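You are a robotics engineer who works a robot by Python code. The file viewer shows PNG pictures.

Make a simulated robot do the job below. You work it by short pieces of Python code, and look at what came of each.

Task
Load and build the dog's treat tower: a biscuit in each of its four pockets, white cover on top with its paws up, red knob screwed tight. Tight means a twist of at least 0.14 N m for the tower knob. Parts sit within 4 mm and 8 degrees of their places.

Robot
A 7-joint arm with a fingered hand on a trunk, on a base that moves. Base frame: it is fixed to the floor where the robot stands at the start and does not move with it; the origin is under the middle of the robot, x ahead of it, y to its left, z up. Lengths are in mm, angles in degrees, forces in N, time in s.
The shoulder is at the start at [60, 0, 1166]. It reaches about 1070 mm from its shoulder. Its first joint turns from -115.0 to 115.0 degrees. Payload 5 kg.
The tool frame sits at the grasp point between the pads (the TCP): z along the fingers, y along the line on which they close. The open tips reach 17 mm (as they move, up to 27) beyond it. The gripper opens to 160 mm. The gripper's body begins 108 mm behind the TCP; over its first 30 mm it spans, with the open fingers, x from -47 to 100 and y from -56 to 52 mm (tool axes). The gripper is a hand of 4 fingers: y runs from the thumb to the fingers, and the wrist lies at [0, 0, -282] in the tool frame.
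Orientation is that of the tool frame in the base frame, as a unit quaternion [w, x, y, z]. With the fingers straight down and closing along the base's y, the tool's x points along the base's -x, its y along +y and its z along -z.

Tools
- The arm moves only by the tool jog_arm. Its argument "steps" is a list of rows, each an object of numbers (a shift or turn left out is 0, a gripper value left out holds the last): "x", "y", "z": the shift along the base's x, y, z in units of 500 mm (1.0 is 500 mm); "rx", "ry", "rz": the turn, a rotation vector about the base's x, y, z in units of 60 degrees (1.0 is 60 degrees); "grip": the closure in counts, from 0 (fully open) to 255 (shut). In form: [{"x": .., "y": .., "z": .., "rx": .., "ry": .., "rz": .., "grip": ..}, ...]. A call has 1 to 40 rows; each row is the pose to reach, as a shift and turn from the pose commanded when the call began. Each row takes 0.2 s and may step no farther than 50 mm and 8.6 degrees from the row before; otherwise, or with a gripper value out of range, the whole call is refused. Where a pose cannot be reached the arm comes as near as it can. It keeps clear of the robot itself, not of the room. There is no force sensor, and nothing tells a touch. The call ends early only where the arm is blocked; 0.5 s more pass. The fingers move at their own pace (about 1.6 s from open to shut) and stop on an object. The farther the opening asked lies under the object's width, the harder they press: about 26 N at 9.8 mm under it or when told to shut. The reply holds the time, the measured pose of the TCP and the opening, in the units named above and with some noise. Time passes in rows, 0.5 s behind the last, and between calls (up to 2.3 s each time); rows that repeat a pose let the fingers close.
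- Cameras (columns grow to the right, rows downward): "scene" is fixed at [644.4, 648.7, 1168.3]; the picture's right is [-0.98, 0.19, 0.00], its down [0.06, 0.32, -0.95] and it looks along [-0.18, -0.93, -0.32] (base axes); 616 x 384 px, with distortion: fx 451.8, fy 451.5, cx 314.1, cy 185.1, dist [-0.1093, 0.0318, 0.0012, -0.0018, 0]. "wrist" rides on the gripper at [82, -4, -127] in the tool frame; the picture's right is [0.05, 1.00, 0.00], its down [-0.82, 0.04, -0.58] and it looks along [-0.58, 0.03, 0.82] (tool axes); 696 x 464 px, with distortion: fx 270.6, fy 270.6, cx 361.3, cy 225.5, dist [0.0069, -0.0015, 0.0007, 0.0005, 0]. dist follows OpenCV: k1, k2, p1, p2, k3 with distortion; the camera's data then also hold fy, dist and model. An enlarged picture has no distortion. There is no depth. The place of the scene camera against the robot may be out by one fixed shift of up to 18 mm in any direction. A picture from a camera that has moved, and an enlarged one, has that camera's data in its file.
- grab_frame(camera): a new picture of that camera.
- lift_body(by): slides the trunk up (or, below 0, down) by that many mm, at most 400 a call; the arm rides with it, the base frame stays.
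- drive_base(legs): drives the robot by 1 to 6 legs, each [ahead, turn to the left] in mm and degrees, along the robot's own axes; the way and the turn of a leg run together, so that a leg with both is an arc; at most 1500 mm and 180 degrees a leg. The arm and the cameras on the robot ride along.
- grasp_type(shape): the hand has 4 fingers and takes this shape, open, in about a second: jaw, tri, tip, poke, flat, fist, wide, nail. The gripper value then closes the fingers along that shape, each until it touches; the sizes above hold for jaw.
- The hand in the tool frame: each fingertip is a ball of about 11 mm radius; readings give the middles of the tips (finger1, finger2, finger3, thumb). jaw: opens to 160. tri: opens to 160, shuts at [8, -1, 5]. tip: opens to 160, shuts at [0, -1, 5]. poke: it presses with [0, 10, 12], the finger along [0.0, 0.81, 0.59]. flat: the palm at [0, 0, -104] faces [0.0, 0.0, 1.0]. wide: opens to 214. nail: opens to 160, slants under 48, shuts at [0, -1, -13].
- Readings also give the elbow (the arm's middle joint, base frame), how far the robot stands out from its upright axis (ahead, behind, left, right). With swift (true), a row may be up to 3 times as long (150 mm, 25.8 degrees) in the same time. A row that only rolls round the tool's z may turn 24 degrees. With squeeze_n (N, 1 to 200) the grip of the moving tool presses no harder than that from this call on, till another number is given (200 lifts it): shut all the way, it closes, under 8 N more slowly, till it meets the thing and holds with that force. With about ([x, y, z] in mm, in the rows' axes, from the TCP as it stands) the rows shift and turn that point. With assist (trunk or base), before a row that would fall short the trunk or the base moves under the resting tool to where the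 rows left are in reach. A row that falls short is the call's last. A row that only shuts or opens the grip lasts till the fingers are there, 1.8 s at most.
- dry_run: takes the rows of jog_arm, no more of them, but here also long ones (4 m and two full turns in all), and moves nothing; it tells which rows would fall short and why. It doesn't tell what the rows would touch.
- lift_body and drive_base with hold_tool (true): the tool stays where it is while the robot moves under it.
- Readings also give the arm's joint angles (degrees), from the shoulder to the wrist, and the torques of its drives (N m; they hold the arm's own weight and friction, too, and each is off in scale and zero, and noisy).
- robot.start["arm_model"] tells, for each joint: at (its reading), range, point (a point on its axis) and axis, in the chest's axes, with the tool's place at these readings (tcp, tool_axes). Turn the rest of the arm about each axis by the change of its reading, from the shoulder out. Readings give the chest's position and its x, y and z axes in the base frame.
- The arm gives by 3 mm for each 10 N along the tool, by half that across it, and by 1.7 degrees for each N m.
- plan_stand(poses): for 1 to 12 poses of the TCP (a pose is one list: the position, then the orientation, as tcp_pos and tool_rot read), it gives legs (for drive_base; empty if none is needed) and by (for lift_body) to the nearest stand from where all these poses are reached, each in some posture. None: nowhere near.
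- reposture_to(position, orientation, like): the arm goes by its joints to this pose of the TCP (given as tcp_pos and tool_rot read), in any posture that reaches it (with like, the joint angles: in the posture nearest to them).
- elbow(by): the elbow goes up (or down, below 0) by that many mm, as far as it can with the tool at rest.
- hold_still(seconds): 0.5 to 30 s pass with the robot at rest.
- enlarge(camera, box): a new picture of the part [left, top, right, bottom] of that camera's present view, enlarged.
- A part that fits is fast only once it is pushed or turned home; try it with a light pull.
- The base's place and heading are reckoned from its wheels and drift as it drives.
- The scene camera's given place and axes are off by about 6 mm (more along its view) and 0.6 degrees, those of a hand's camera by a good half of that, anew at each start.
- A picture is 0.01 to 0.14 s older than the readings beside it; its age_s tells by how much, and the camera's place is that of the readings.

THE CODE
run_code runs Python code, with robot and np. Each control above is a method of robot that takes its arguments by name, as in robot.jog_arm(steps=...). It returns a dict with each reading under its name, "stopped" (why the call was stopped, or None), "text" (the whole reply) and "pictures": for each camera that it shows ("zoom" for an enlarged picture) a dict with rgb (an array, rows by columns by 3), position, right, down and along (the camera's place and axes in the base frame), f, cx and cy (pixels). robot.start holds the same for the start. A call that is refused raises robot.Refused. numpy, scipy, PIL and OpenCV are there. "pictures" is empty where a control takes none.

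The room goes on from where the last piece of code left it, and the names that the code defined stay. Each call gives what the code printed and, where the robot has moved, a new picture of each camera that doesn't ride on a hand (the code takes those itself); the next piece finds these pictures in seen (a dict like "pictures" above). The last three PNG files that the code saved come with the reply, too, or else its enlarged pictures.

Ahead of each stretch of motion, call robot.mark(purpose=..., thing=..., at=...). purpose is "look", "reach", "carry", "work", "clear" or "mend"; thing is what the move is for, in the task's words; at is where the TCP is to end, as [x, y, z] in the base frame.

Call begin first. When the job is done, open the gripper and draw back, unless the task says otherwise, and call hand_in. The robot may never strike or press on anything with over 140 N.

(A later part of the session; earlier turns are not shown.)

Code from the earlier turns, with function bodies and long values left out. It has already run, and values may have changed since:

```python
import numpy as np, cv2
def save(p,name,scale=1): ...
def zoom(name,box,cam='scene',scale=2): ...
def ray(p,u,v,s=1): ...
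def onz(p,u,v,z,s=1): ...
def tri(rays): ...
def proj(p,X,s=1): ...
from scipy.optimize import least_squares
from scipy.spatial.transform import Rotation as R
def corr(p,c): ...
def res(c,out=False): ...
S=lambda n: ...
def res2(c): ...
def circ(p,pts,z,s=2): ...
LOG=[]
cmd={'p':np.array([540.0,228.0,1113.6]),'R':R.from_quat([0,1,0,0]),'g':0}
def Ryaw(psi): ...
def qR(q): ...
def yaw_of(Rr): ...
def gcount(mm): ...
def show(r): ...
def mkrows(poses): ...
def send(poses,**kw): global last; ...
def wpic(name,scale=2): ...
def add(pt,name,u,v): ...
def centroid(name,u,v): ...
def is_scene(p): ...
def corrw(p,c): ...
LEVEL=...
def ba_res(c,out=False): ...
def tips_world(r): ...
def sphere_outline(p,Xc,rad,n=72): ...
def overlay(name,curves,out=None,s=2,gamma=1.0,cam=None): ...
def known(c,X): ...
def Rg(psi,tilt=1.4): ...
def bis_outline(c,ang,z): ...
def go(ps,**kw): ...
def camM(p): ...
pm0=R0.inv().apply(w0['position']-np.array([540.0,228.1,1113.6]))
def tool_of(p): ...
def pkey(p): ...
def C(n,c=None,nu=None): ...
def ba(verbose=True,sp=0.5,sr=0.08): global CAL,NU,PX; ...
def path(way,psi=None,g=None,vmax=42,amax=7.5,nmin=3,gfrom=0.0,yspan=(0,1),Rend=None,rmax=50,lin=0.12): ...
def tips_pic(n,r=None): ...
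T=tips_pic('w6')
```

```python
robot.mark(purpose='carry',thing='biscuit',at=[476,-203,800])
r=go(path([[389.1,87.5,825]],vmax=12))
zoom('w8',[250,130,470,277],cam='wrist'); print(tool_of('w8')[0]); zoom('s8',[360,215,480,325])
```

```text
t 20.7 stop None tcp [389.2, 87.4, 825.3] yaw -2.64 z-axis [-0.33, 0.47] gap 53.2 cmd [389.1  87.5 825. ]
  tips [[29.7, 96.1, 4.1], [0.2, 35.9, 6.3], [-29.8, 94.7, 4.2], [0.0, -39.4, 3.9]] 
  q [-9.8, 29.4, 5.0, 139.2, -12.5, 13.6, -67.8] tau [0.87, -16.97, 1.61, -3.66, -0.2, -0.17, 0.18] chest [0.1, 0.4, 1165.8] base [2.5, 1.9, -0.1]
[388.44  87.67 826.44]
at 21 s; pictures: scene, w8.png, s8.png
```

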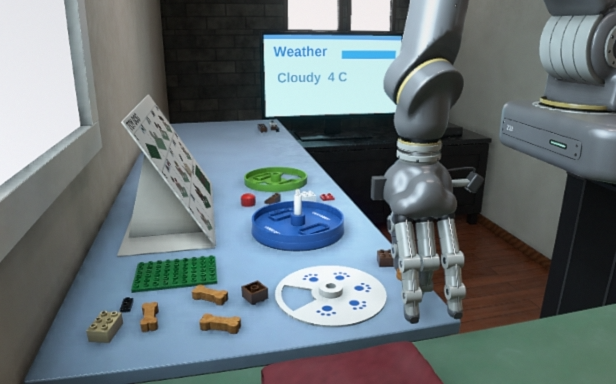

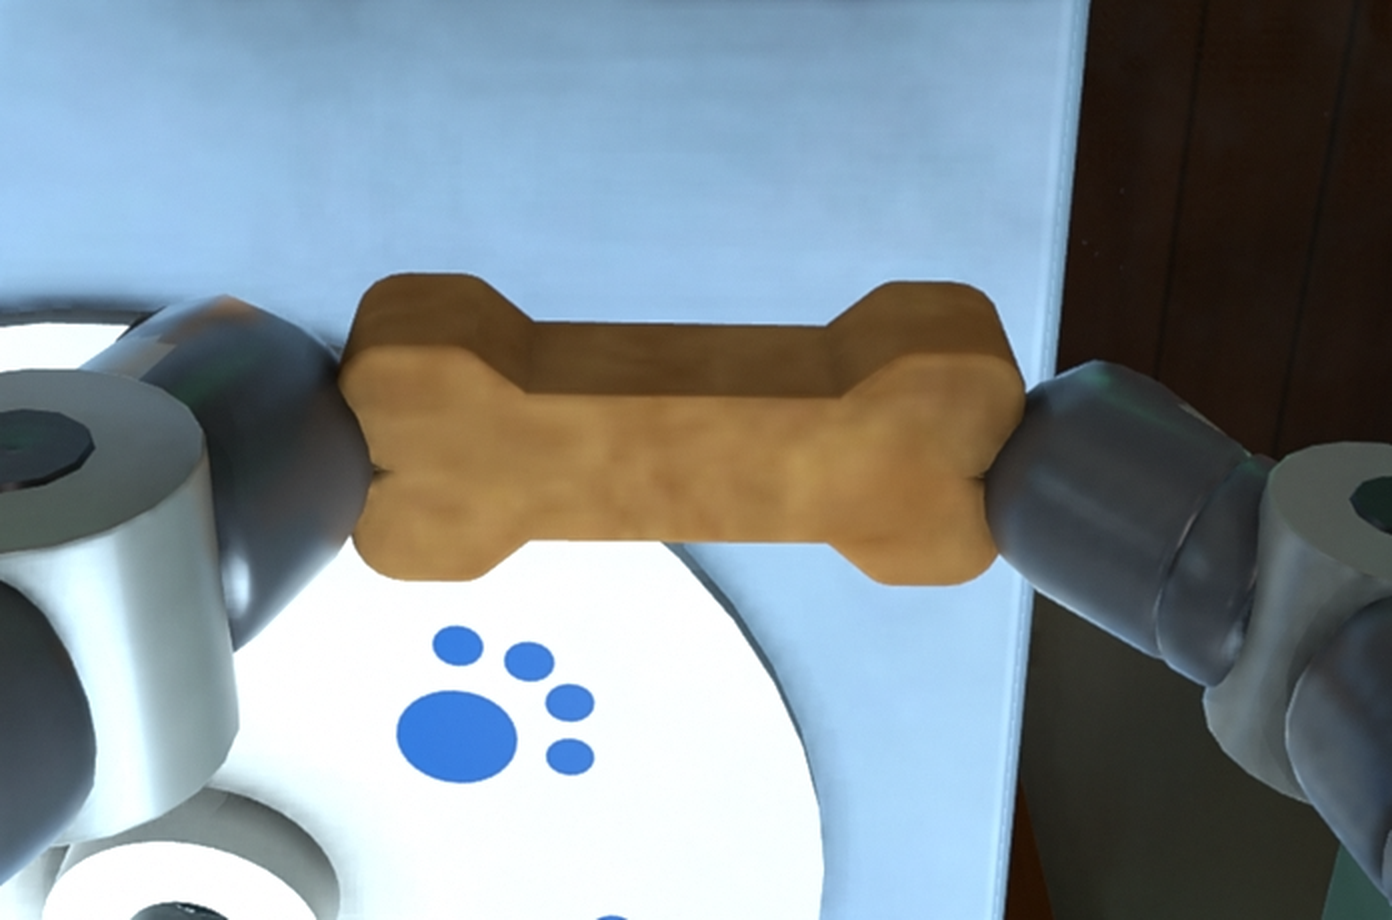

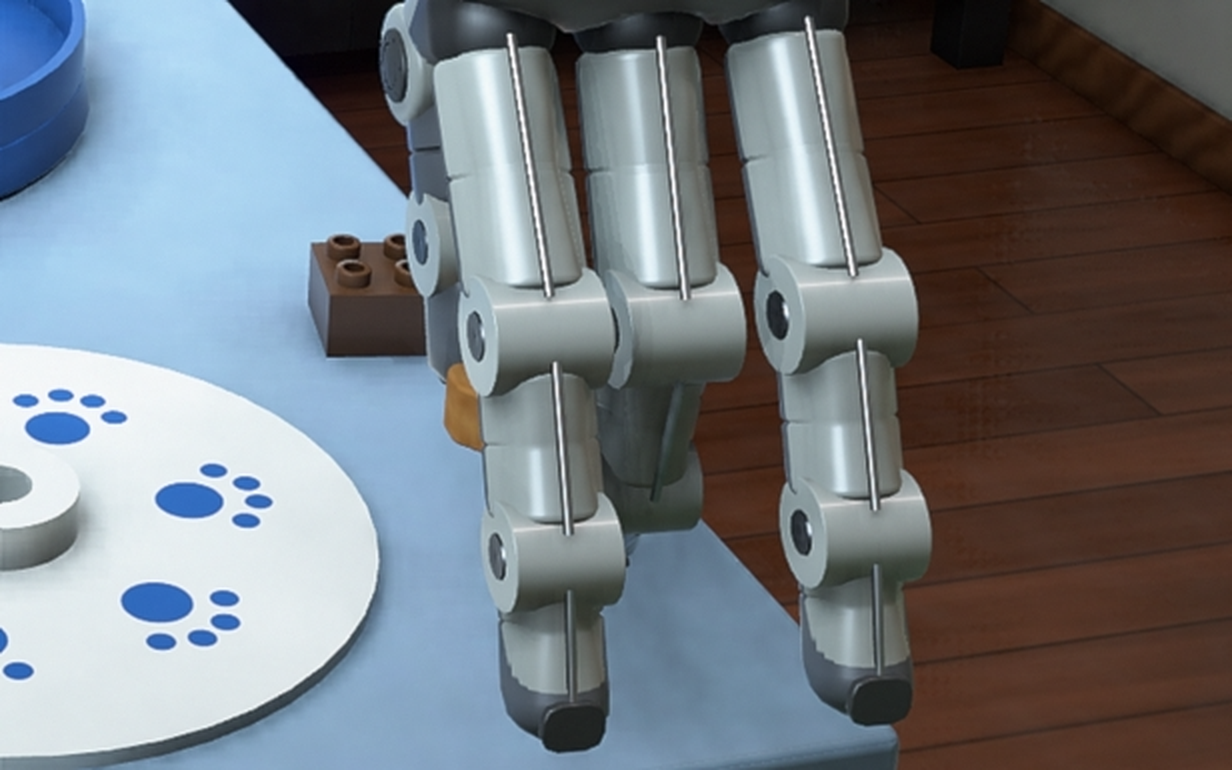

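```python
def circle3(c,r,z,n=90):
    t=np.linspace(0,2*np.pi,n); return np.c_[c[0]+r*np.cos(t),c[1]+r*np.sin(t),np.full(n,z)]
def fit_circle(obs,x0,fix=None,pri=None):
    # obs: list of (pic,[uv...]); fit centre, radius, height by reprojection on plane
    def f(x):
        r=[]
        for n,pts in obs:
            p=C(n)
            uv=proj(p,circle3(x[:2],x[2],x[3],720),2); a=uv[:-1];b=uv[1:];d=b-a;L=np.linalg.norm(d,axis=1)
            sc=np.linalg.norm(np.array([x[0],x[1],x[3]])-p['position'])/p['f']/2
            for q in pts:
                t=np.clip(((q-a)*d).sum(1)/L**2,0,1); e=np.linalg.norm(a+d*t[:,None]-q,axis=1); i=e.argmin()
                r.append((d[i,0]*(q[1]-a[i,1])-d[i,1]*(q[0]-a[i,0]))/L[i]*sc)
        if fix:
            for i,v in fix.items(): r.append((x[i]-v)*20)
        return np.array(r)
    s=least_squares(f,np.array(x0,float)); return s.x,s.fun
x,e=fit_circle([('blue',[(114,400),(1127,400),(620,204),(620,588),(300,250),(940,250),(200,500),(1040,505)]),('wcov',[(447,460),(430,370),(340,200),(270,645),(130,612),(400,600)])],[503,-250,100,793]); print('rim',x,e)
x,e=fit_circle([('blue',[(542,356),(703,352),(622,382),(680,328)]),('wcov',[(111,320),(85,357),(50,245),(10,228)])],[503,-250,16,797]); print('hub',x,e)
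print('post top',[onz(C('blue'),620,86,z,2) for z in(855,858,861)])
for a,b in[((860,446),(52,82)),((968,480),(100,33)),((622,520),(275,327)),((295,360),(88,507))]:
    print(tri([ray(C('blue'),*a,2),ray(C('wcov'),*b,2)]))
```

```text
rim [ 506.62 -253.23  100.15  793.05] [-0.48  0.43 -0.12  0.03 -0.15 -1.17 -1.42  1.16  0.23  0.8  -1.16  1.31
  0.06 -0.59]
hub [ 506.8  -249.76   15.78  800.15] [ 0.15  0.28  0.3   0.32  0.17 -0.19 -0.4  -0.02]
post top [array([ 506.68, -250.23,  855.  ]), array([ 508.03, -241.51,  858.  ]), array([ 509.38, -232.79,  861.  ])]
(array([ 459.12, -235.8 ,  780.78]), [np.float64(2.5045186700825113), np.float64(2.5045186700825965)])
(array([ 445.47, -210.29,  784.19]), [np.float64(0.017328924971484087), np.float64(0.01732892497138077)])
(array([ 513.81, -203.25,  784.07]), [np.float64(0.4761962451546159), np.float64(0.47619624515480996)])
(array([ 567.91, -292.58,  785.55]), [np.float64(0.20672234381902), np.float64(0.20672234381872645)])
at 21 s; pictures: none, as the robot has not moved
```

```python
r=go(path([[420,0,862],[480,-207,862]],Rend=Rg(-60,1.6),vmax=40,yspan=(0,0.85)))
wpic('w9'); zoom('w9z',[240,90,480,250],cam='wrist'); print(tool_of('w9')[0]); zoom('s9',[245,140,385,255])
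```

```text
t 23.9 stop None tcp [480.9, -207.3, 860.9] yaw -59.65 z-axis [1.71, 1.14] gap 53.2 cmd [ 480. -207.  862.]
  tips [[30.3, 96.2, 5.1], [0.2, 35.9, 6.3], [-29.8, 94.7, 4.2], [0.0, -39.4, 3.9]] 
  q [22.5, 32.9, -5.6, 119.0, 2.1, 32.1, -74.7] tau [-0.92, -23.33, 1.06, -6.59, -0.11, -0.34, 0.07] chest [0.5, 0.3, 1166.6] base [2.5, 1.9, -0.1]
[ 480.28 -207.05  863.15]
at 24 s; pictures: scene, w9.png, w9z.png, s9.png
```

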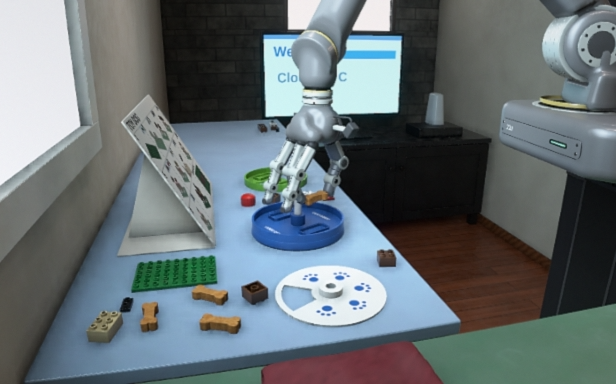

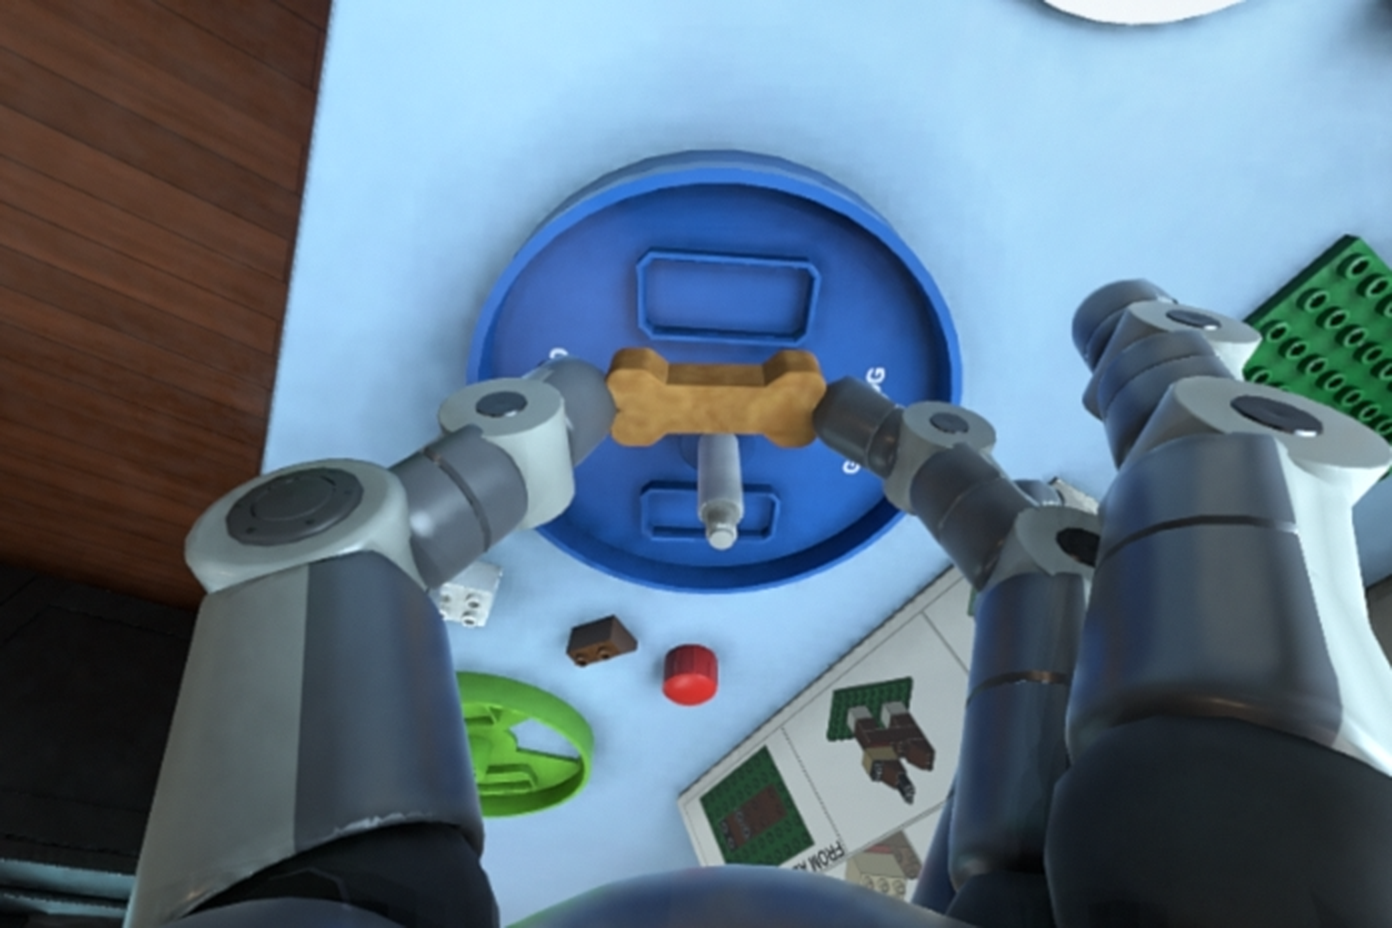

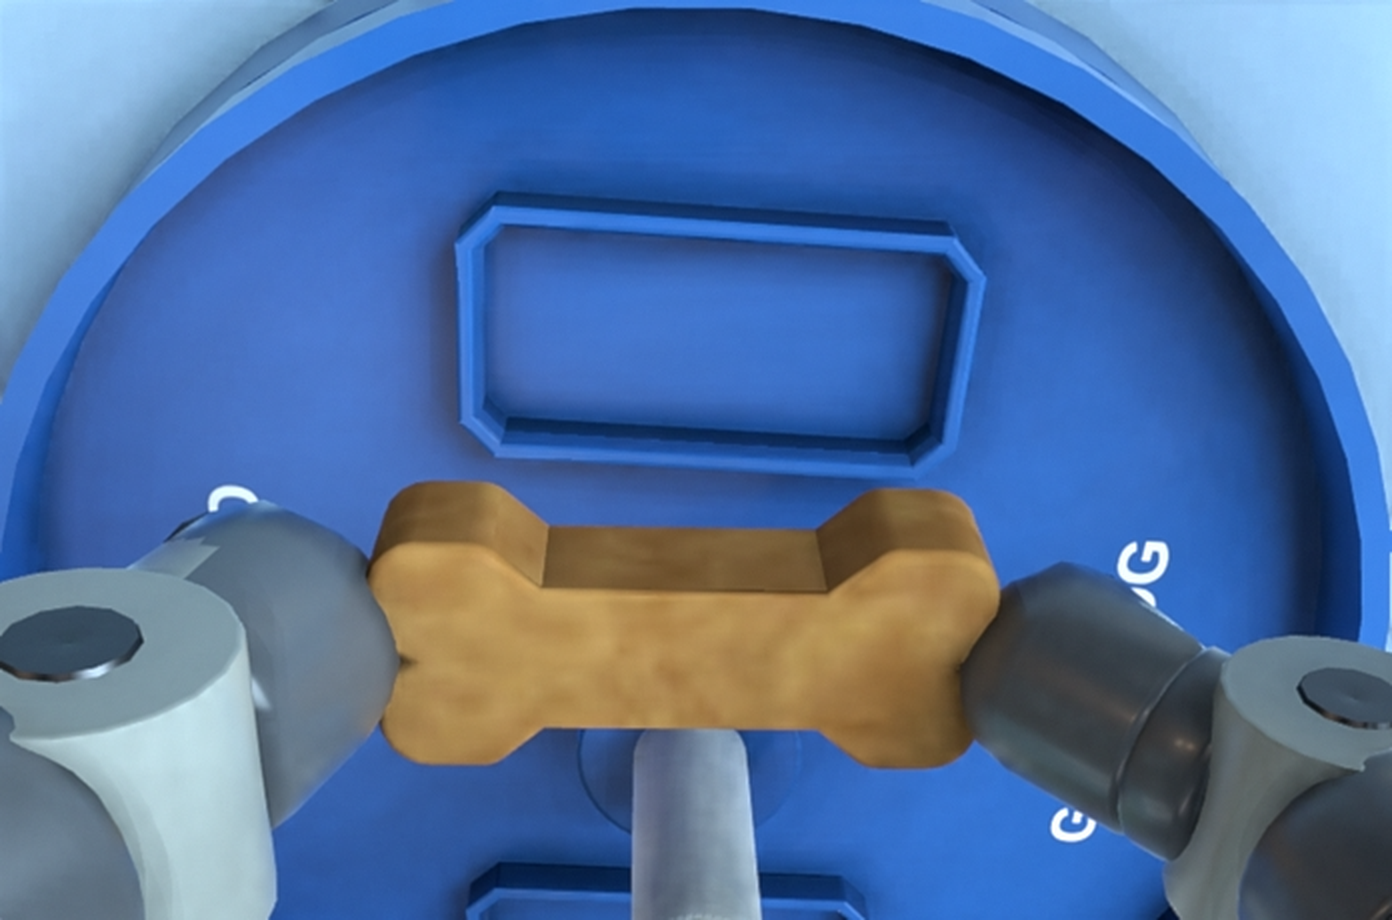

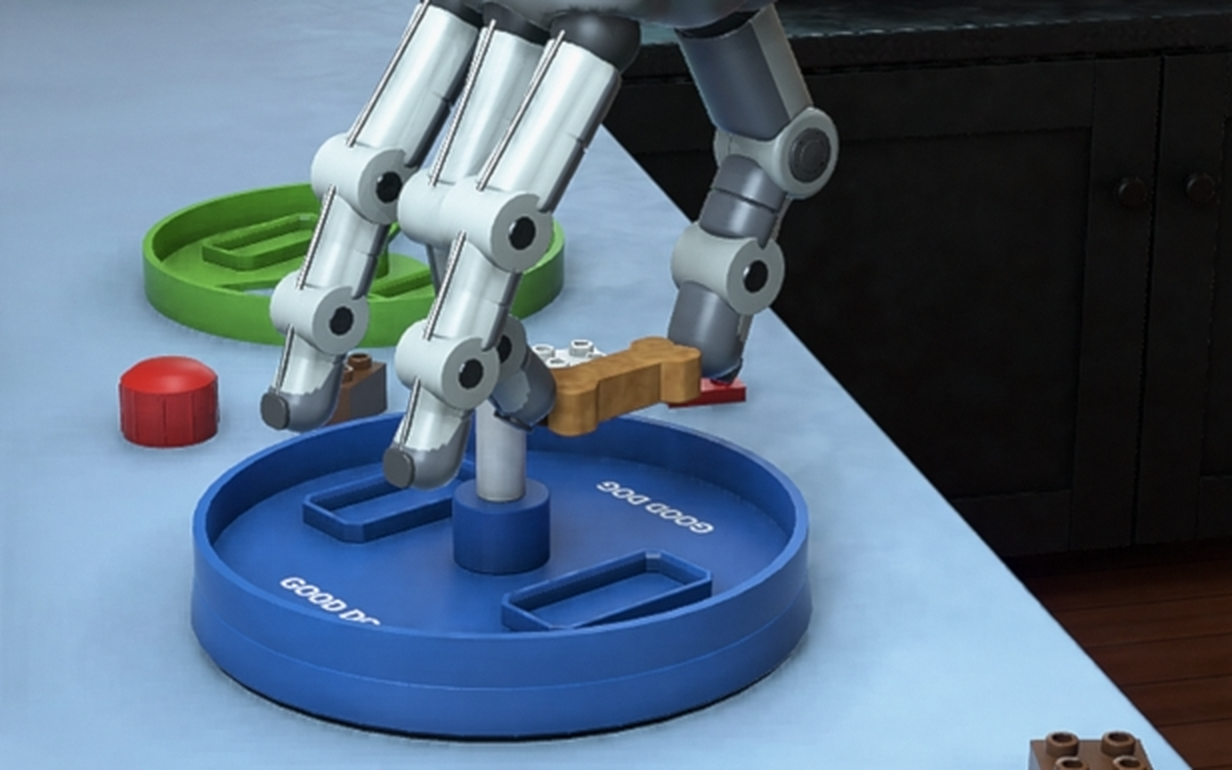

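```python
zoom('w9p',[300,205,420,285],cam='wrist'); zoom('w9k',[225,295,375,415],cam='wrist')
A9=[(493,206),(953,235),(986,278),(955,448),(913,478),(494,456),(461,421),(456,243)]
for z in(782,784,786):
    P=np.array([onz(C('w9z'),*p,z,2) for p in A9]); c=P.mean(0); v=P[1]+P[2]+P[3]+P[4]-P[0]-P[5]-P[6]-P[7]; a=np.arctan2(v[1],v[0])
    M=np.array([[np.cos(a),np.sin(a)],[-np.sin(a),np.cos(a)]]); print(z,c,np.degrees(a)); print(((P-c)[:,:2]@M.T).round(1).tolist())
    if z==784: PA=P
overlay('blue',[np.vstack([PA,PA[:1]]),circle3((506.8,-250),100,794)],out='o1')
```

```text
782 [ 482.97 -202.1   782.  ] 29.344592578895217
[[-29.3, 16.8], [29.1, 16.8], [34.3, 11.7], [34.1, -11.9], [28.9, -16.6], [-29.4, -16.7], [-33.8, -11.9], [-34.0, 11.9]]
784 [ 482.51 -201.53  784.  ] 29.344592578895234
[[-29.0, 16.6], [28.8, 16.7], [33.9, 11.6], [33.7, -11.7], [28.6, -16.5], [-29.1, -16.6], [-33.4, -11.8], [-33.6, 11.8]]
786 [ 482.05 -200.97  786.  ] 29.344592578895274
[[-28.7, 16.4], [28.5, 16.5], [33.6, 11.4], [33.4, -11.6], [28.3, -16.3], [-28.8, -16.4], [-33.1, -11.7], [-33.3, 11.7]]
at 24 s; pictures: w9p.png, w9k.png, o1.png
```

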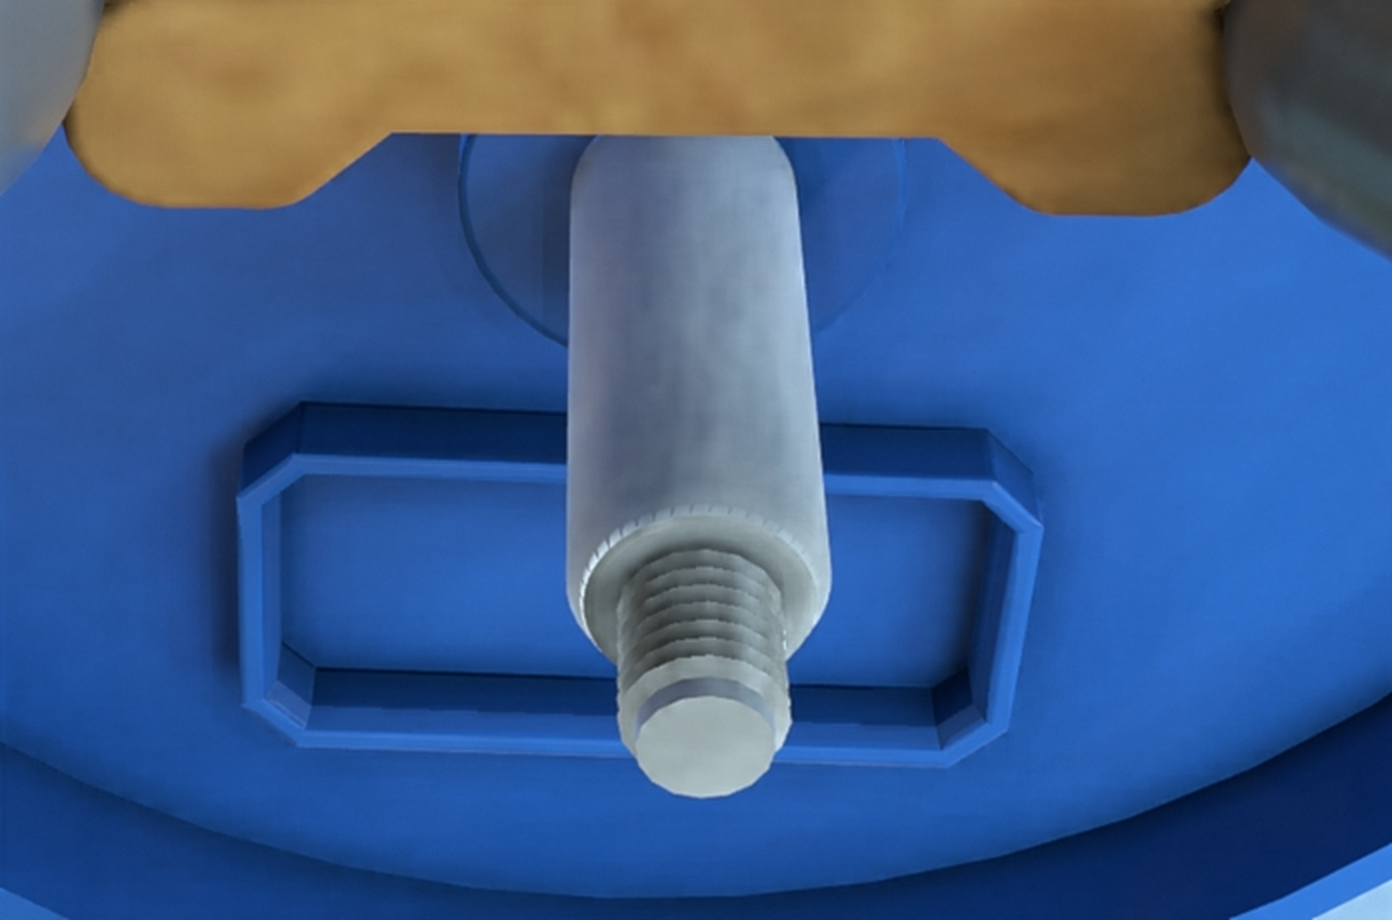

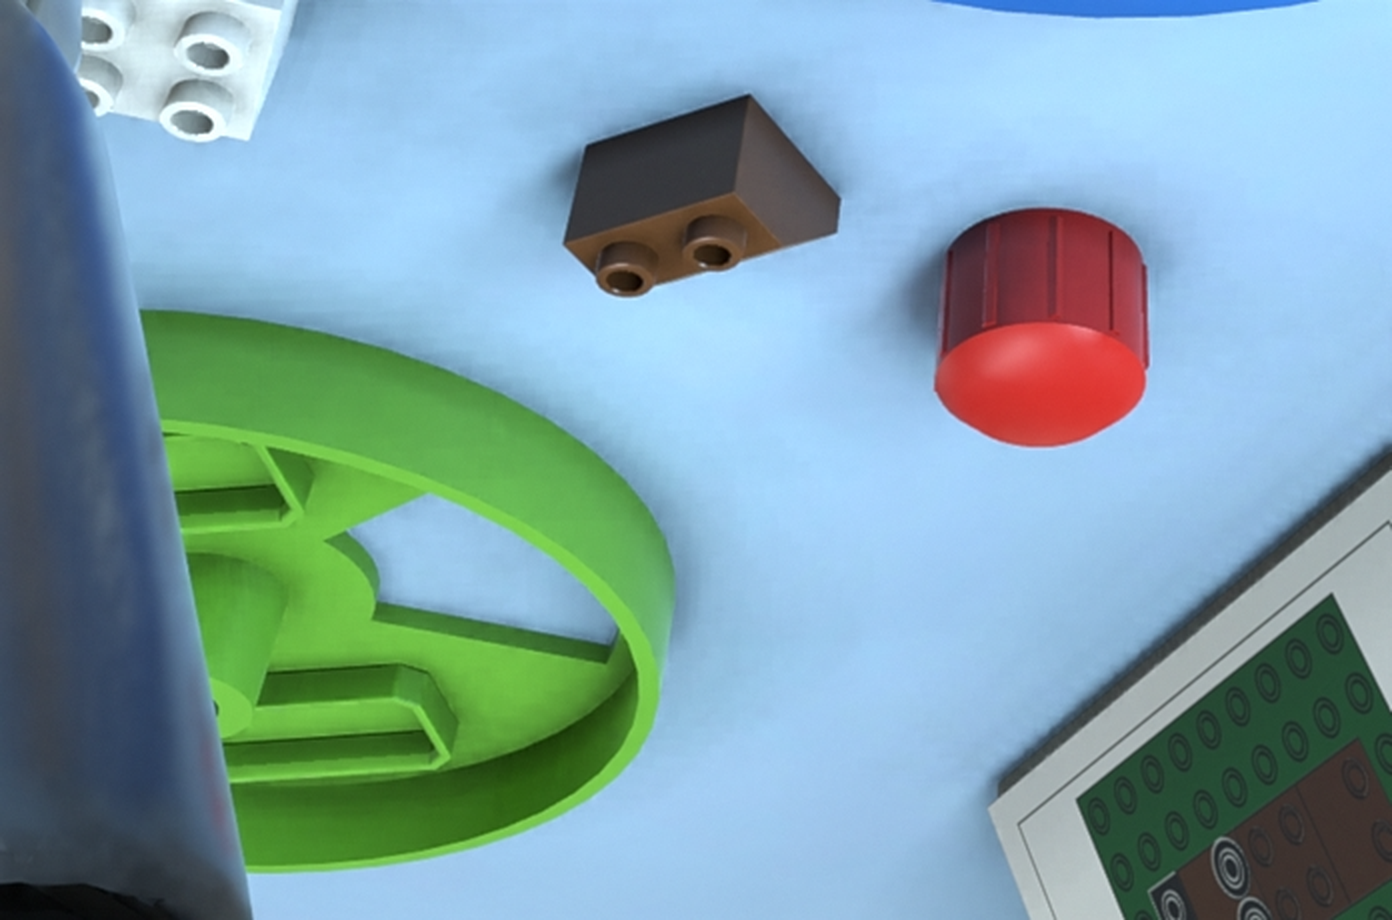

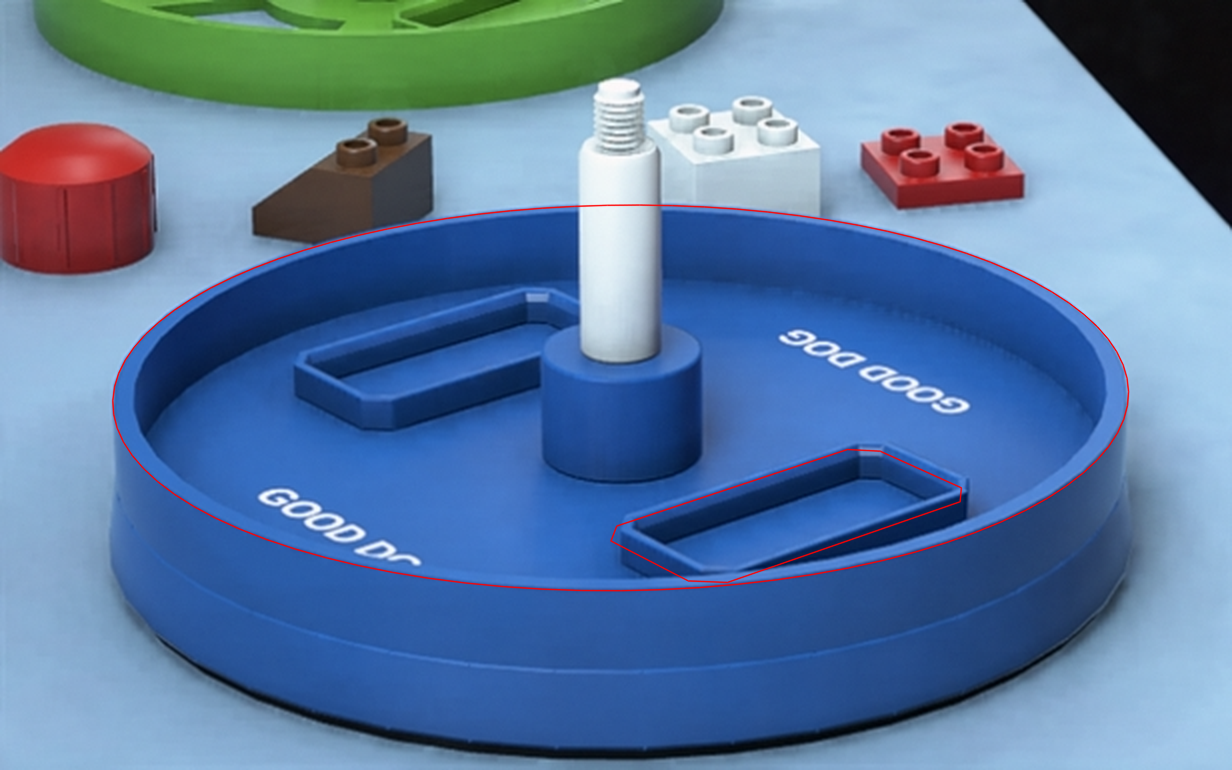

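```python
for k,uv,sv in zip(['a1','a2','a3','a4','a5','a6','a7','a8'],A9,[(968,491),None,None,(621,529),(626,515),(860,445),(884,445),(966,478)]):
    add(k,'w9z',*uv)
    if sv: add(k,'blue',*sv)
B9=[(297,453),(995,481),(1043,525),(1007,731),(947,767),(299,746),(243,707),(237,497)]
for k,uv,sv in zip(['b1','b2','b3','b4','b5','b6','b7','b8'],B9,[None,(393,401),(362,402),(295,366),(299,353),(527,288),(552,288),None]):
    add(k,'w9p',*uv)
    if sv: add(k,'blue',*sv)
add('post','w9p',706,747); add('post','blue',620,86)
add('a8','wcov',100,33); add('a7','wcov',52,82); add('a4','wcov',298,333); add('b4','wcov',88,507)
for k,a,b in[('s1',(736,192),(557,536)),('s2',(565,243),(626,498)),('s3',(778,248),(497,533)),('s4',(586,147),(627,583)),('s5',(838,233),(426,581)),('s6',(840,200),(426,611))]:
    add(k,'w9k',*a); add(k,'green',*b)
LEVEL+= [['a1','a4','a5','a6','a7','a8','b2','b3','b4','b5','b6','b7'],['k5','k6','s4','s6']]
ba()
```

```text
cal [0.58, 2.0, -4.34, -0.76, 0.35, 0.09, 0.03, 1.01, 8.47, -0.17, -0.12, -0.47] 
sd [1.77, 1.53, 1.11, 0.05, 0.09, 0.12, 0.67, 0.6, 0.75, 0.09, 0.13, 0.11] 80.72609206531132
  [ 274.3   29.1 1031.7] [-0.04  0.86  0.38  0.07 -0.06  0.14]
  [275.3  23.7 931.2] [ 0.86 -0.25 -0.58 -0.01  0.05 -0.  ]
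  [ 432.9 -141.   989.4] [-0.28 -0.12 -0.26 -0.06  0.04 -0.03]
  [ 458.7  224.9 1239.8] [-0.48 -0.18  0.31 -0.01  0.02 -0.08]
pawA [515.32 -28.91 765.33] [0.07, 0.1, 0.18, 0.13]
pawB [469.12 -26.17 765.21] [0.03, 0.08, 0.17, 0.1]
pawC [445.58  13.71 765.13] [0.06, 0.11, 0.11, 0.16]
pawD [465.48  55.55 765.13] [0.08, 0.16, 0.03, 0.21]
pawE [511.24  62.46 765.22] [0.06, 0.21, 0.04, 0.16]
hole [494.77  16.06 776.47] [0.19, 0.1, 0.12, 0.03]
w1 [567.53 -21.14 764.93] [0.17, 0.43, 0.08, 0.36]
w2 [563.79  59.93 765.09] [0.13, 0.34, 0.21, 0.24]
w3 [522.08  33.34 765.05] [0.15, 0.22, 0.08]
w4 [523.65   1.66 765.29] [0.17, 0.17]
br1 [640.1    4.56 784.21] [0.08, 0.15, 0.23]
br2 [625.29  31.98 784.3 ] [0.16, 0.19, 0.07]
br3 [598.03  17.5  784.51] [0.1, 0.18, 0.26]
br4 [612.9   -9.99 784.08] [0.11, 0.16, 0.09]
pl1 [822.62 -42.67 767.34] [0.1, 0.23, 0.16]
pl2 [680.02 -49.43 767.2 ] [0.52, 0.64, 0.33]
k1 [386.27 -56.59 780.13] [0.02, 0.02]
k2 [355.57 -51.75 780.01] [0.1, 0.1]
k3 [350.82 -82.48 780.08] [0.02, 0.02]
k4 [381.38 -87.34 780.11] [0.03, 0.03]
k5 [355.49 -51.77 761.39] [0.01, 0.01]
k6 [386.36 -56.46 761.39] [0.02, 0.02]
b4a [365.86  36.84 774.84] [0.16, 0.16]
b4b [364.1   10.99 774.64] [0.52, 0.52]
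b4c [349.39  11.63 775.14] [0.21, 0.21]
b4d [351.18  37.28 775.15] [0.17, 0.17]
n1 [396.58  74.26 774.92] [0.03, 0.03]
a1 [ 448.57 -201.44  786.18] [0.01, 0.01]
a4 [ 516.39 -195.1   785.9 ] [0.22, 0.6, 0.74]
a5 [ 514.54 -201.99  786.01] [0.25, 0.25]
a6 [ 464.32 -230.3   785.09] [0.49, 0.49]
a7 [ 458.92 -228.72  785.19] [0.34, 0.43, 0.25]
a8 [ 447.23 -208.    785.93] [0.32, 0.28, 0.05]
b2 [ 551.79 -267.77  785.57] [0.08, 0.08]
b3 [ 558.   -269.49  785.28] [0.3, 0.3]
b4 [ 569.61 -290.26  785.86] [0.17, 0.52, 0.54]
b5 [ 567.91 -296.61  785.68] [0.03, 0.03]
b6 [ 517.32 -323.67  786.48] [0.39, 0.39]
b7 [ 511.66 -323.04  785.98] [0.13, 0.13]
post [ 508.2  -248.73  855.97] [0.1, 0.1]
s1 [ 540.28 -413.88  782.47] [0.84, 0.84]
s2 [ 523.37 -441.37  780.71] [0.17, 0.17]
s3 [ 552.25 -423.84  781.22] [0.2, 0.2]
s4 [ 523.47 -442.84  761.4 ] [0.01, 0.01]
s5 [ 566.39 -432.58  768.45] [0.11, 0.11]
s6 [ 566.5  -433.5   761.45] [0.06, 0.06]
at 24 s; pictures: none, as the robot has not moved
```

```python
pm0=pm0+0  # mount as given, measured from the first picture
def pocket(name,pts,z):
    P=np.array([onz(C(name),*p,z,2) for p in pts]); c=P.mean(0); v=P[1]+P[2]+P[3]+P[4]-P[0]-P[5]-P[6]-P[7]
    return c,np.degrees(np.arctan2(v[1],v[0])),P
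ZP=785.7
cA,aA,PA=pocket('w9z',A9,ZP); cBp,aB,PB=pocket('w9p',B9,ZP); print(cA,aA,cBp,aB,(cA+cBp)/2,np.linalg.norm(cA-cBp))
for h in(7,8,9): print(h,proj(C('w9p'),PB[0]-[0,0,h],2),proj(C('w9p'),PB[1]-[0,0,h],2))
print('floor corners',[onz(C('w9p'),*p,777.7,2) for p in[(283,643),(317,668),(932,688),(968,668)]])
# biscuit in hand: fit model of waist corners top + bottom
def held(name,top,bot):
    p,Rr=tool_of(name); cam=C(name)
    Mt=np.array([(7.4,-12.9,0),(7.4,12.9,0),(-7.4,12.9,0),(-7.4,-12.9,0)]); Mb=np.array([(7.4,-12.9,13.6),(7.4,12.9,13.6)])
    def f(x):
        Q=R.from_rotvec(np.radians(x[3:])).apply(np.vstack([Mt,Mb]))+x[:3]
        return np.r_[(proj(cam,p+Rr.apply(Q),2)-np.array(top+bot)).ravel(),x[3:]*0.8,(x[2]-5)*1.0,x[0]*1.5]
    s=least_squares(f,[0,0,5,0,0,0]); return s.x,s.fun
x,e=held('w9z',[(542,588),(827,591),(817,729),(543,727)],[(548,526),(818,529)]); print(x,e)
x2,e=held('w8',[(524,392),(839,397),(830,543),(526,541)],[(534,321),(829,325)]); print(x2,e)
for r_,n in zip([LOG[-1]],['w9']): print(tool_of(n)[0],yaw_of(tool_of(n)[1]),np.degrees(tool_of(n)[1].as_matrix()[:2,2]), np.degrees(cmd['R'].as_matrix()[:2,2]))
```

```text
[ 481.67 -201.74  785.7 ] 29.535809543459585 [ 534.85 -296.29  785.7 ] 29.451194063989156 [ 508.26 -249.01  785.7 ] 108.47899040922668
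7 [[303.75 399.55]] [[986.52 427.72]]
8 [[304.69 392.1 ]] [[985.34 420.29]]
9 [[305.62 384.7 ]] [[984.17 412.92]]
floor corners [array([ 513.95, -321.63,  777.7 ]), array([ 517.99, -322.67,  777.7 ]), array([ 566.23, -295.37,  777.7 ]), array([ 567.54, -291.64,  777.7 ])]
[ 0.78 -1.67  4.02  1.52 -2.02 -1.79] [-1.39 -0.65  0.3   0.36 -0.52  1.86  2.57  0.85  1.91 -1.71 -2.85 -0.65
  1.21 -1.62 -1.43 -0.98  1.17]
[ 1.26 -1.28  2.76  1.01 -0.72 -1.98] [-0.09 -0.86 -0.37 -1.13 -3.04  3.88  4.28  2.05  1.46 -2.23 -2.26 -1.57
  0.81 -0.57 -1.58 -2.24  1.9 ]
[ 480.28 -207.05  863.15] -59.72425138865544 [1.64 1.15] [1.39 0.8 ]
at 24 s; pictures: none, as the robot has not moved
```

```python
def place_pose(pic,held_xyz,target_xy,Rt,zc):
    # cmd position so that held point lands on target, from the offset between picture pose and cmd
    p,Rr=tool_of(pic); dR=Rr*cmd['R'].inv(); off=p-cmd['p']
    q=np.r_[target_xy[:2],0]-(dR*Rt).apply(held_xyz)-off; q[2]=zc; return q
Rt=Rg(-62.4,4.0)
tg=place_pose('w9z',np.array([0.8,-1.5,11]),cA,Rt,803.0); print(tg)
robot.mark(purpose='carry',thing='biscuit',at=[round(float(x),1) for x in tg])
r=go(path([tg],Rend=Rt,vmax=14,yspan=(0,0.7)))
zoom('w10',[250,130,470,277],cam='wrist'); print(tool_of('w10')[0]); zoom('s10',[245,175,365,250])
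```

```text
[ 482.36 -202.12  803.  ]
t 25.7 stop None tcp [483.0, -201.9, 802.0] yaw -62.33 z-axis [3.56, 2.13] gap 53.0 cmd [ 482.36 -202.12  803.  ]
  tips [[30.3, 96.2, 5.1], [0.2, 35.9, 6.3], [-29.8, 94.7, 4.2], [0.0, -39.4, 3.9]] 
  q [26.4, 40.2, -1.4, 118.8, 8.1, 22.3, -73.7] tau [-0.04, -23.68, 0.9, -4.88, -0.08, -0.33, -0.07] chest [0.6, 0.3, 1166.6] base [2.5, 1.9, -0.1]
[ 482.56 -201.87  804.  ]
at 26 s; pictures: scene, w10.png, s10.png
```

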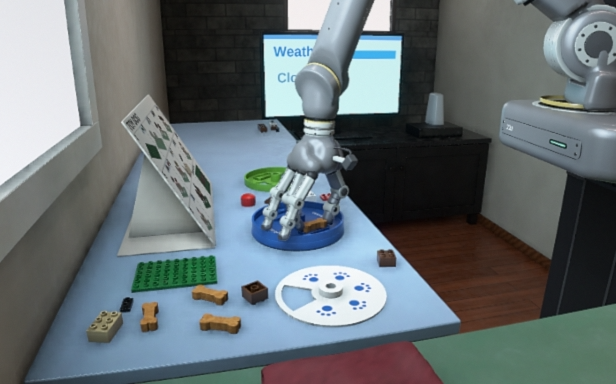

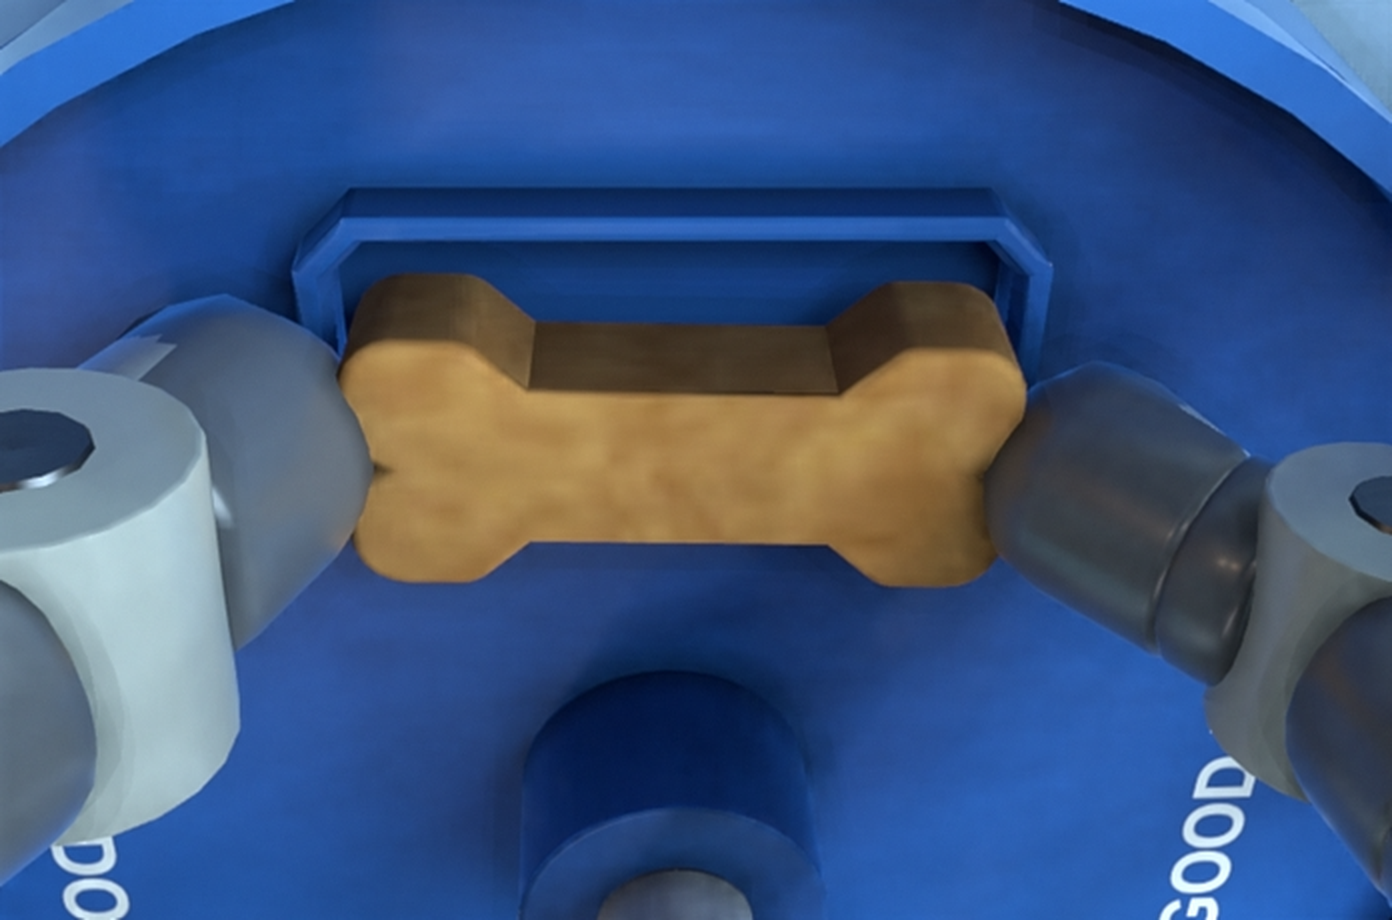

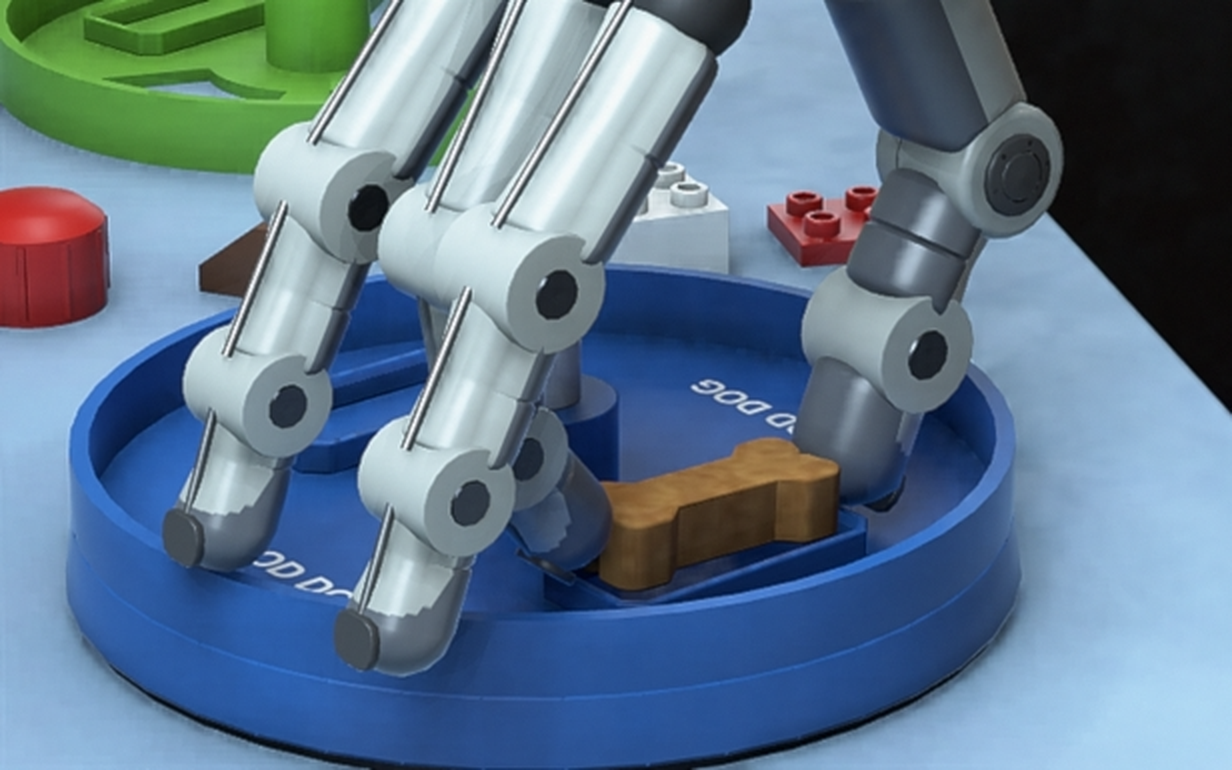

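```python
def check_place(name,near,ztop,top,bot):
    # near: pocket's near top corners (thumb side first): a8,a1,a2,a3
    P=np.array([onz(C(name),*p,ztop,2) for p in near]); v=P[2]+P[3]-P[0]-P[1]; a=np.arctan2(v[1],v[0]); u=np.array([np.cos(a),np.sin(a),0]); n=np.array([-u[1],u[0],0])
    p,Rr=tool_of(name); sgn=np.sign(n@Rr.as_matrix()[:,0]); c=P.mean(0)-sgn*n*14.1
    print('pocket',c,np.degrees(a),'len',np.linalg.norm(P[0]-P[3]))
    x,e=held(name,top,bot); Rb=Rr*R.from_rotvec(np.radians(x[3:])); b=p+Rr.apply(x[:3])+Rb.apply([0,0,13.6]); yb=Rb.as_matrix()[:,1]
    print('held',x,'\nbiscuit bottom',b,np.degrees(np.arctan2(yb[1],yb[0])),'off along, toward camera',(b-c)@u,sgn*(b-c)@n)
    return c,b
c,b=check_place('w10',[(292,268),(345,218),(995,217),(1052,265)],ZP,[(527,390),(838,393),(830,545),(528,542)],[(535,322),(829,326)])
bo=bis_outline(cA,aA,b[2]); overlay('w10',[np.vstack([PA,PA[:1]]),(bo,(255,255,0))],out='o1',gamma=0.8); overlay('s10',[np.vstack([PA,PA[:1]]),(bo,(255,255,0))],out='o2',gamma=0.8)
```

```text
pocket [ 481.33 -201.25  785.7 ] 29.479025801530256 len 66.91506076219493
held [ 1.19 -1.2   3.09  1.07 -2.24 -2.03] 
biscuit bottom [ 482.03 -201.32  787.27] 29.692045900665658 off along, toward camera 0.5725091371860748 -0.40464590791830035
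at 26 s; pictures: o1.png, o2.png
```

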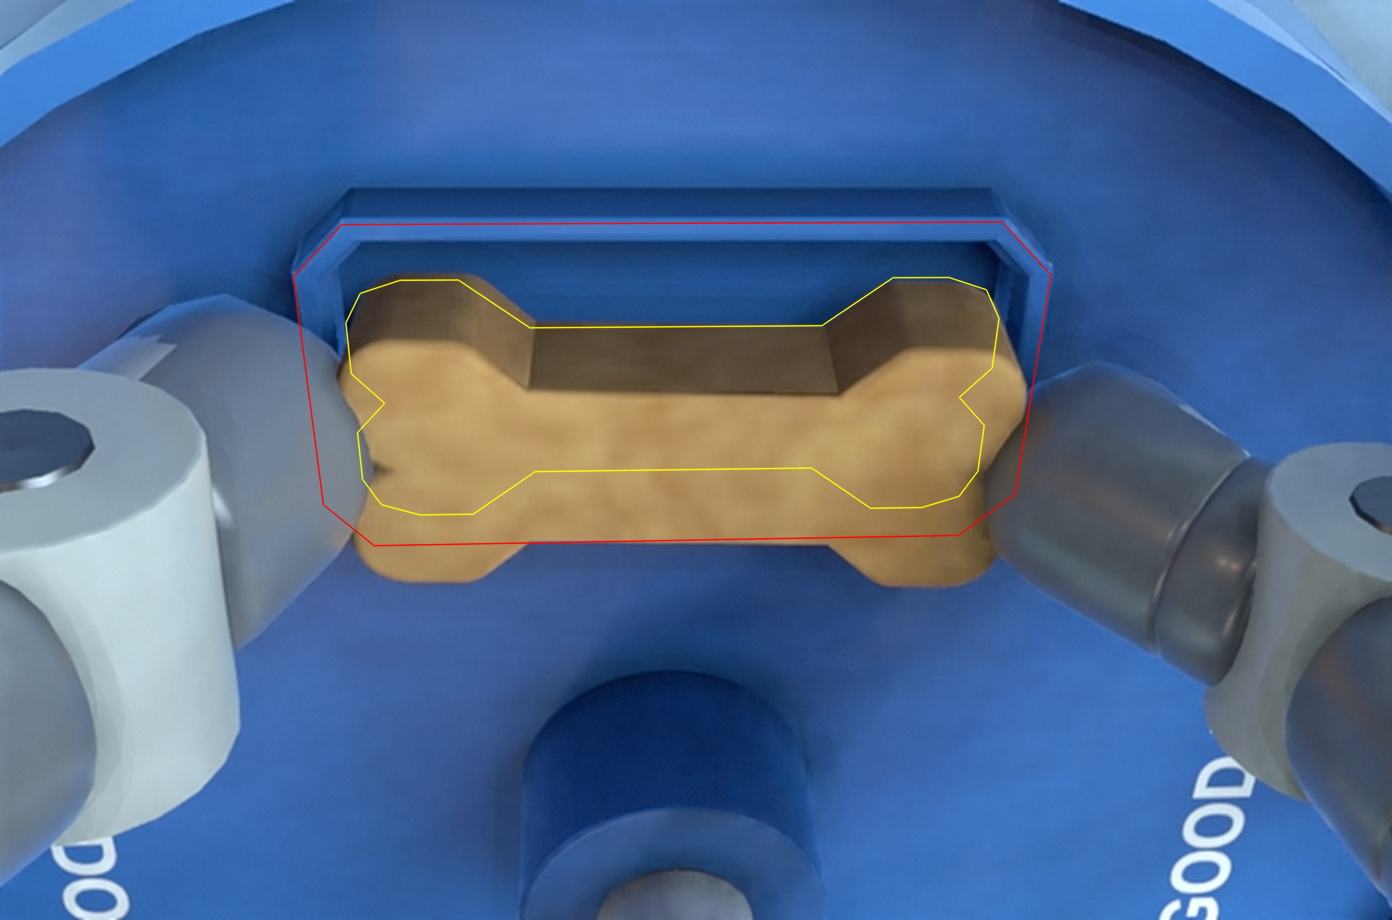

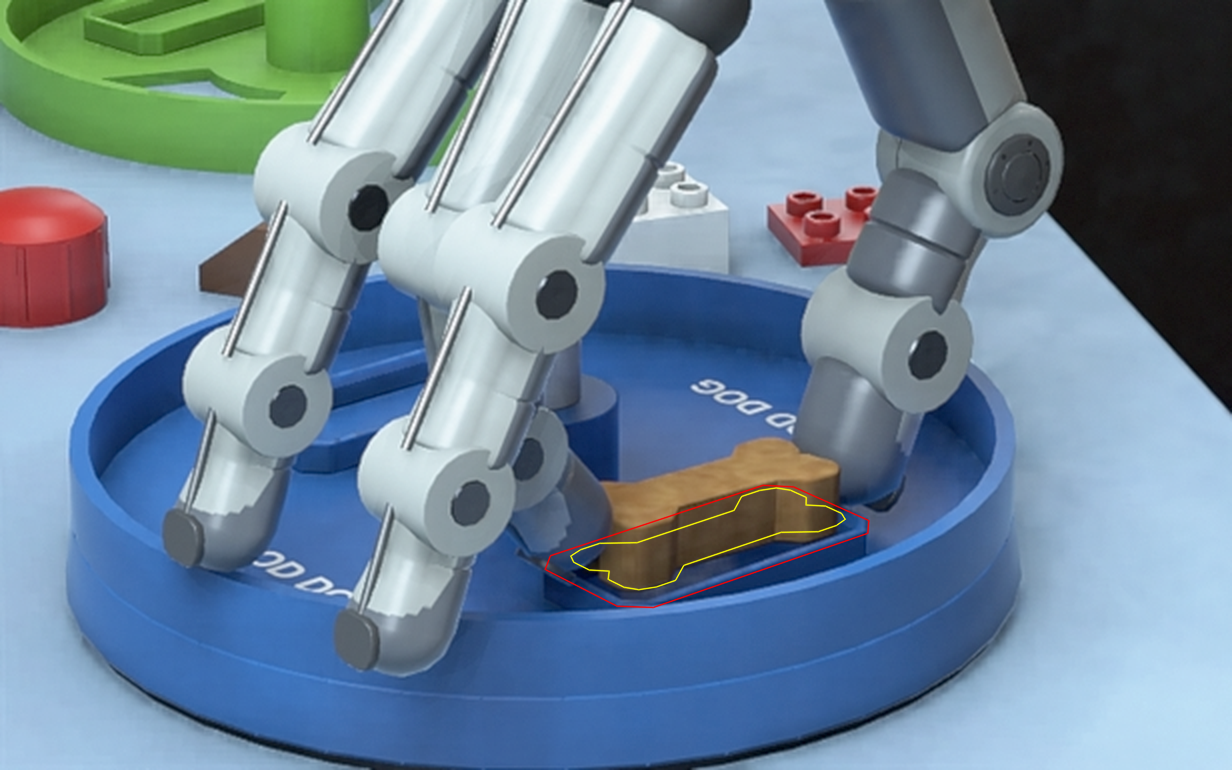

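```python
p=cmd['p']+[-0.5,-0.1,-1.5]
r=send([(p,cmd['R'],None),(p,cmd['R'],None),(p,cmd['R'],gcount(70))])
zoom('w11',[250,130,470,277],cam='wrist'); zoom('s11',[245,175,365,250])
overlay('w11',[np.vstack([PA,PA[:1]]),(bis_outline(cA,aA,779+13.6),(255,255,0))],gamma=0.8)
```

```text
t 27.6 stop None tcp [482.6, -202.8, 800.3] yaw -62.17 z-axis [3.56, 2.13] gap 69.3 cmd [ 481.86 -202.22  801.5 ]
  tips [[29.3, 123.4, -13.3], [0.3, 45.4, 6.4], [-30.7, 122.6, -14.1], [-0.1, -48.1, 4.0]] 
  q [26.6, 40.4, -1.3, 118.9, 8.2, 21.9, -73.8] tau [-0.53, -22.97, -0.06, -5.29, -0.16, -0.15, 0.16] chest [0.6, 0.4, 1166.6] base [2.5, 1.9, -0.1]
at 28 s; pictures: scene, s11.png, w11.png
```

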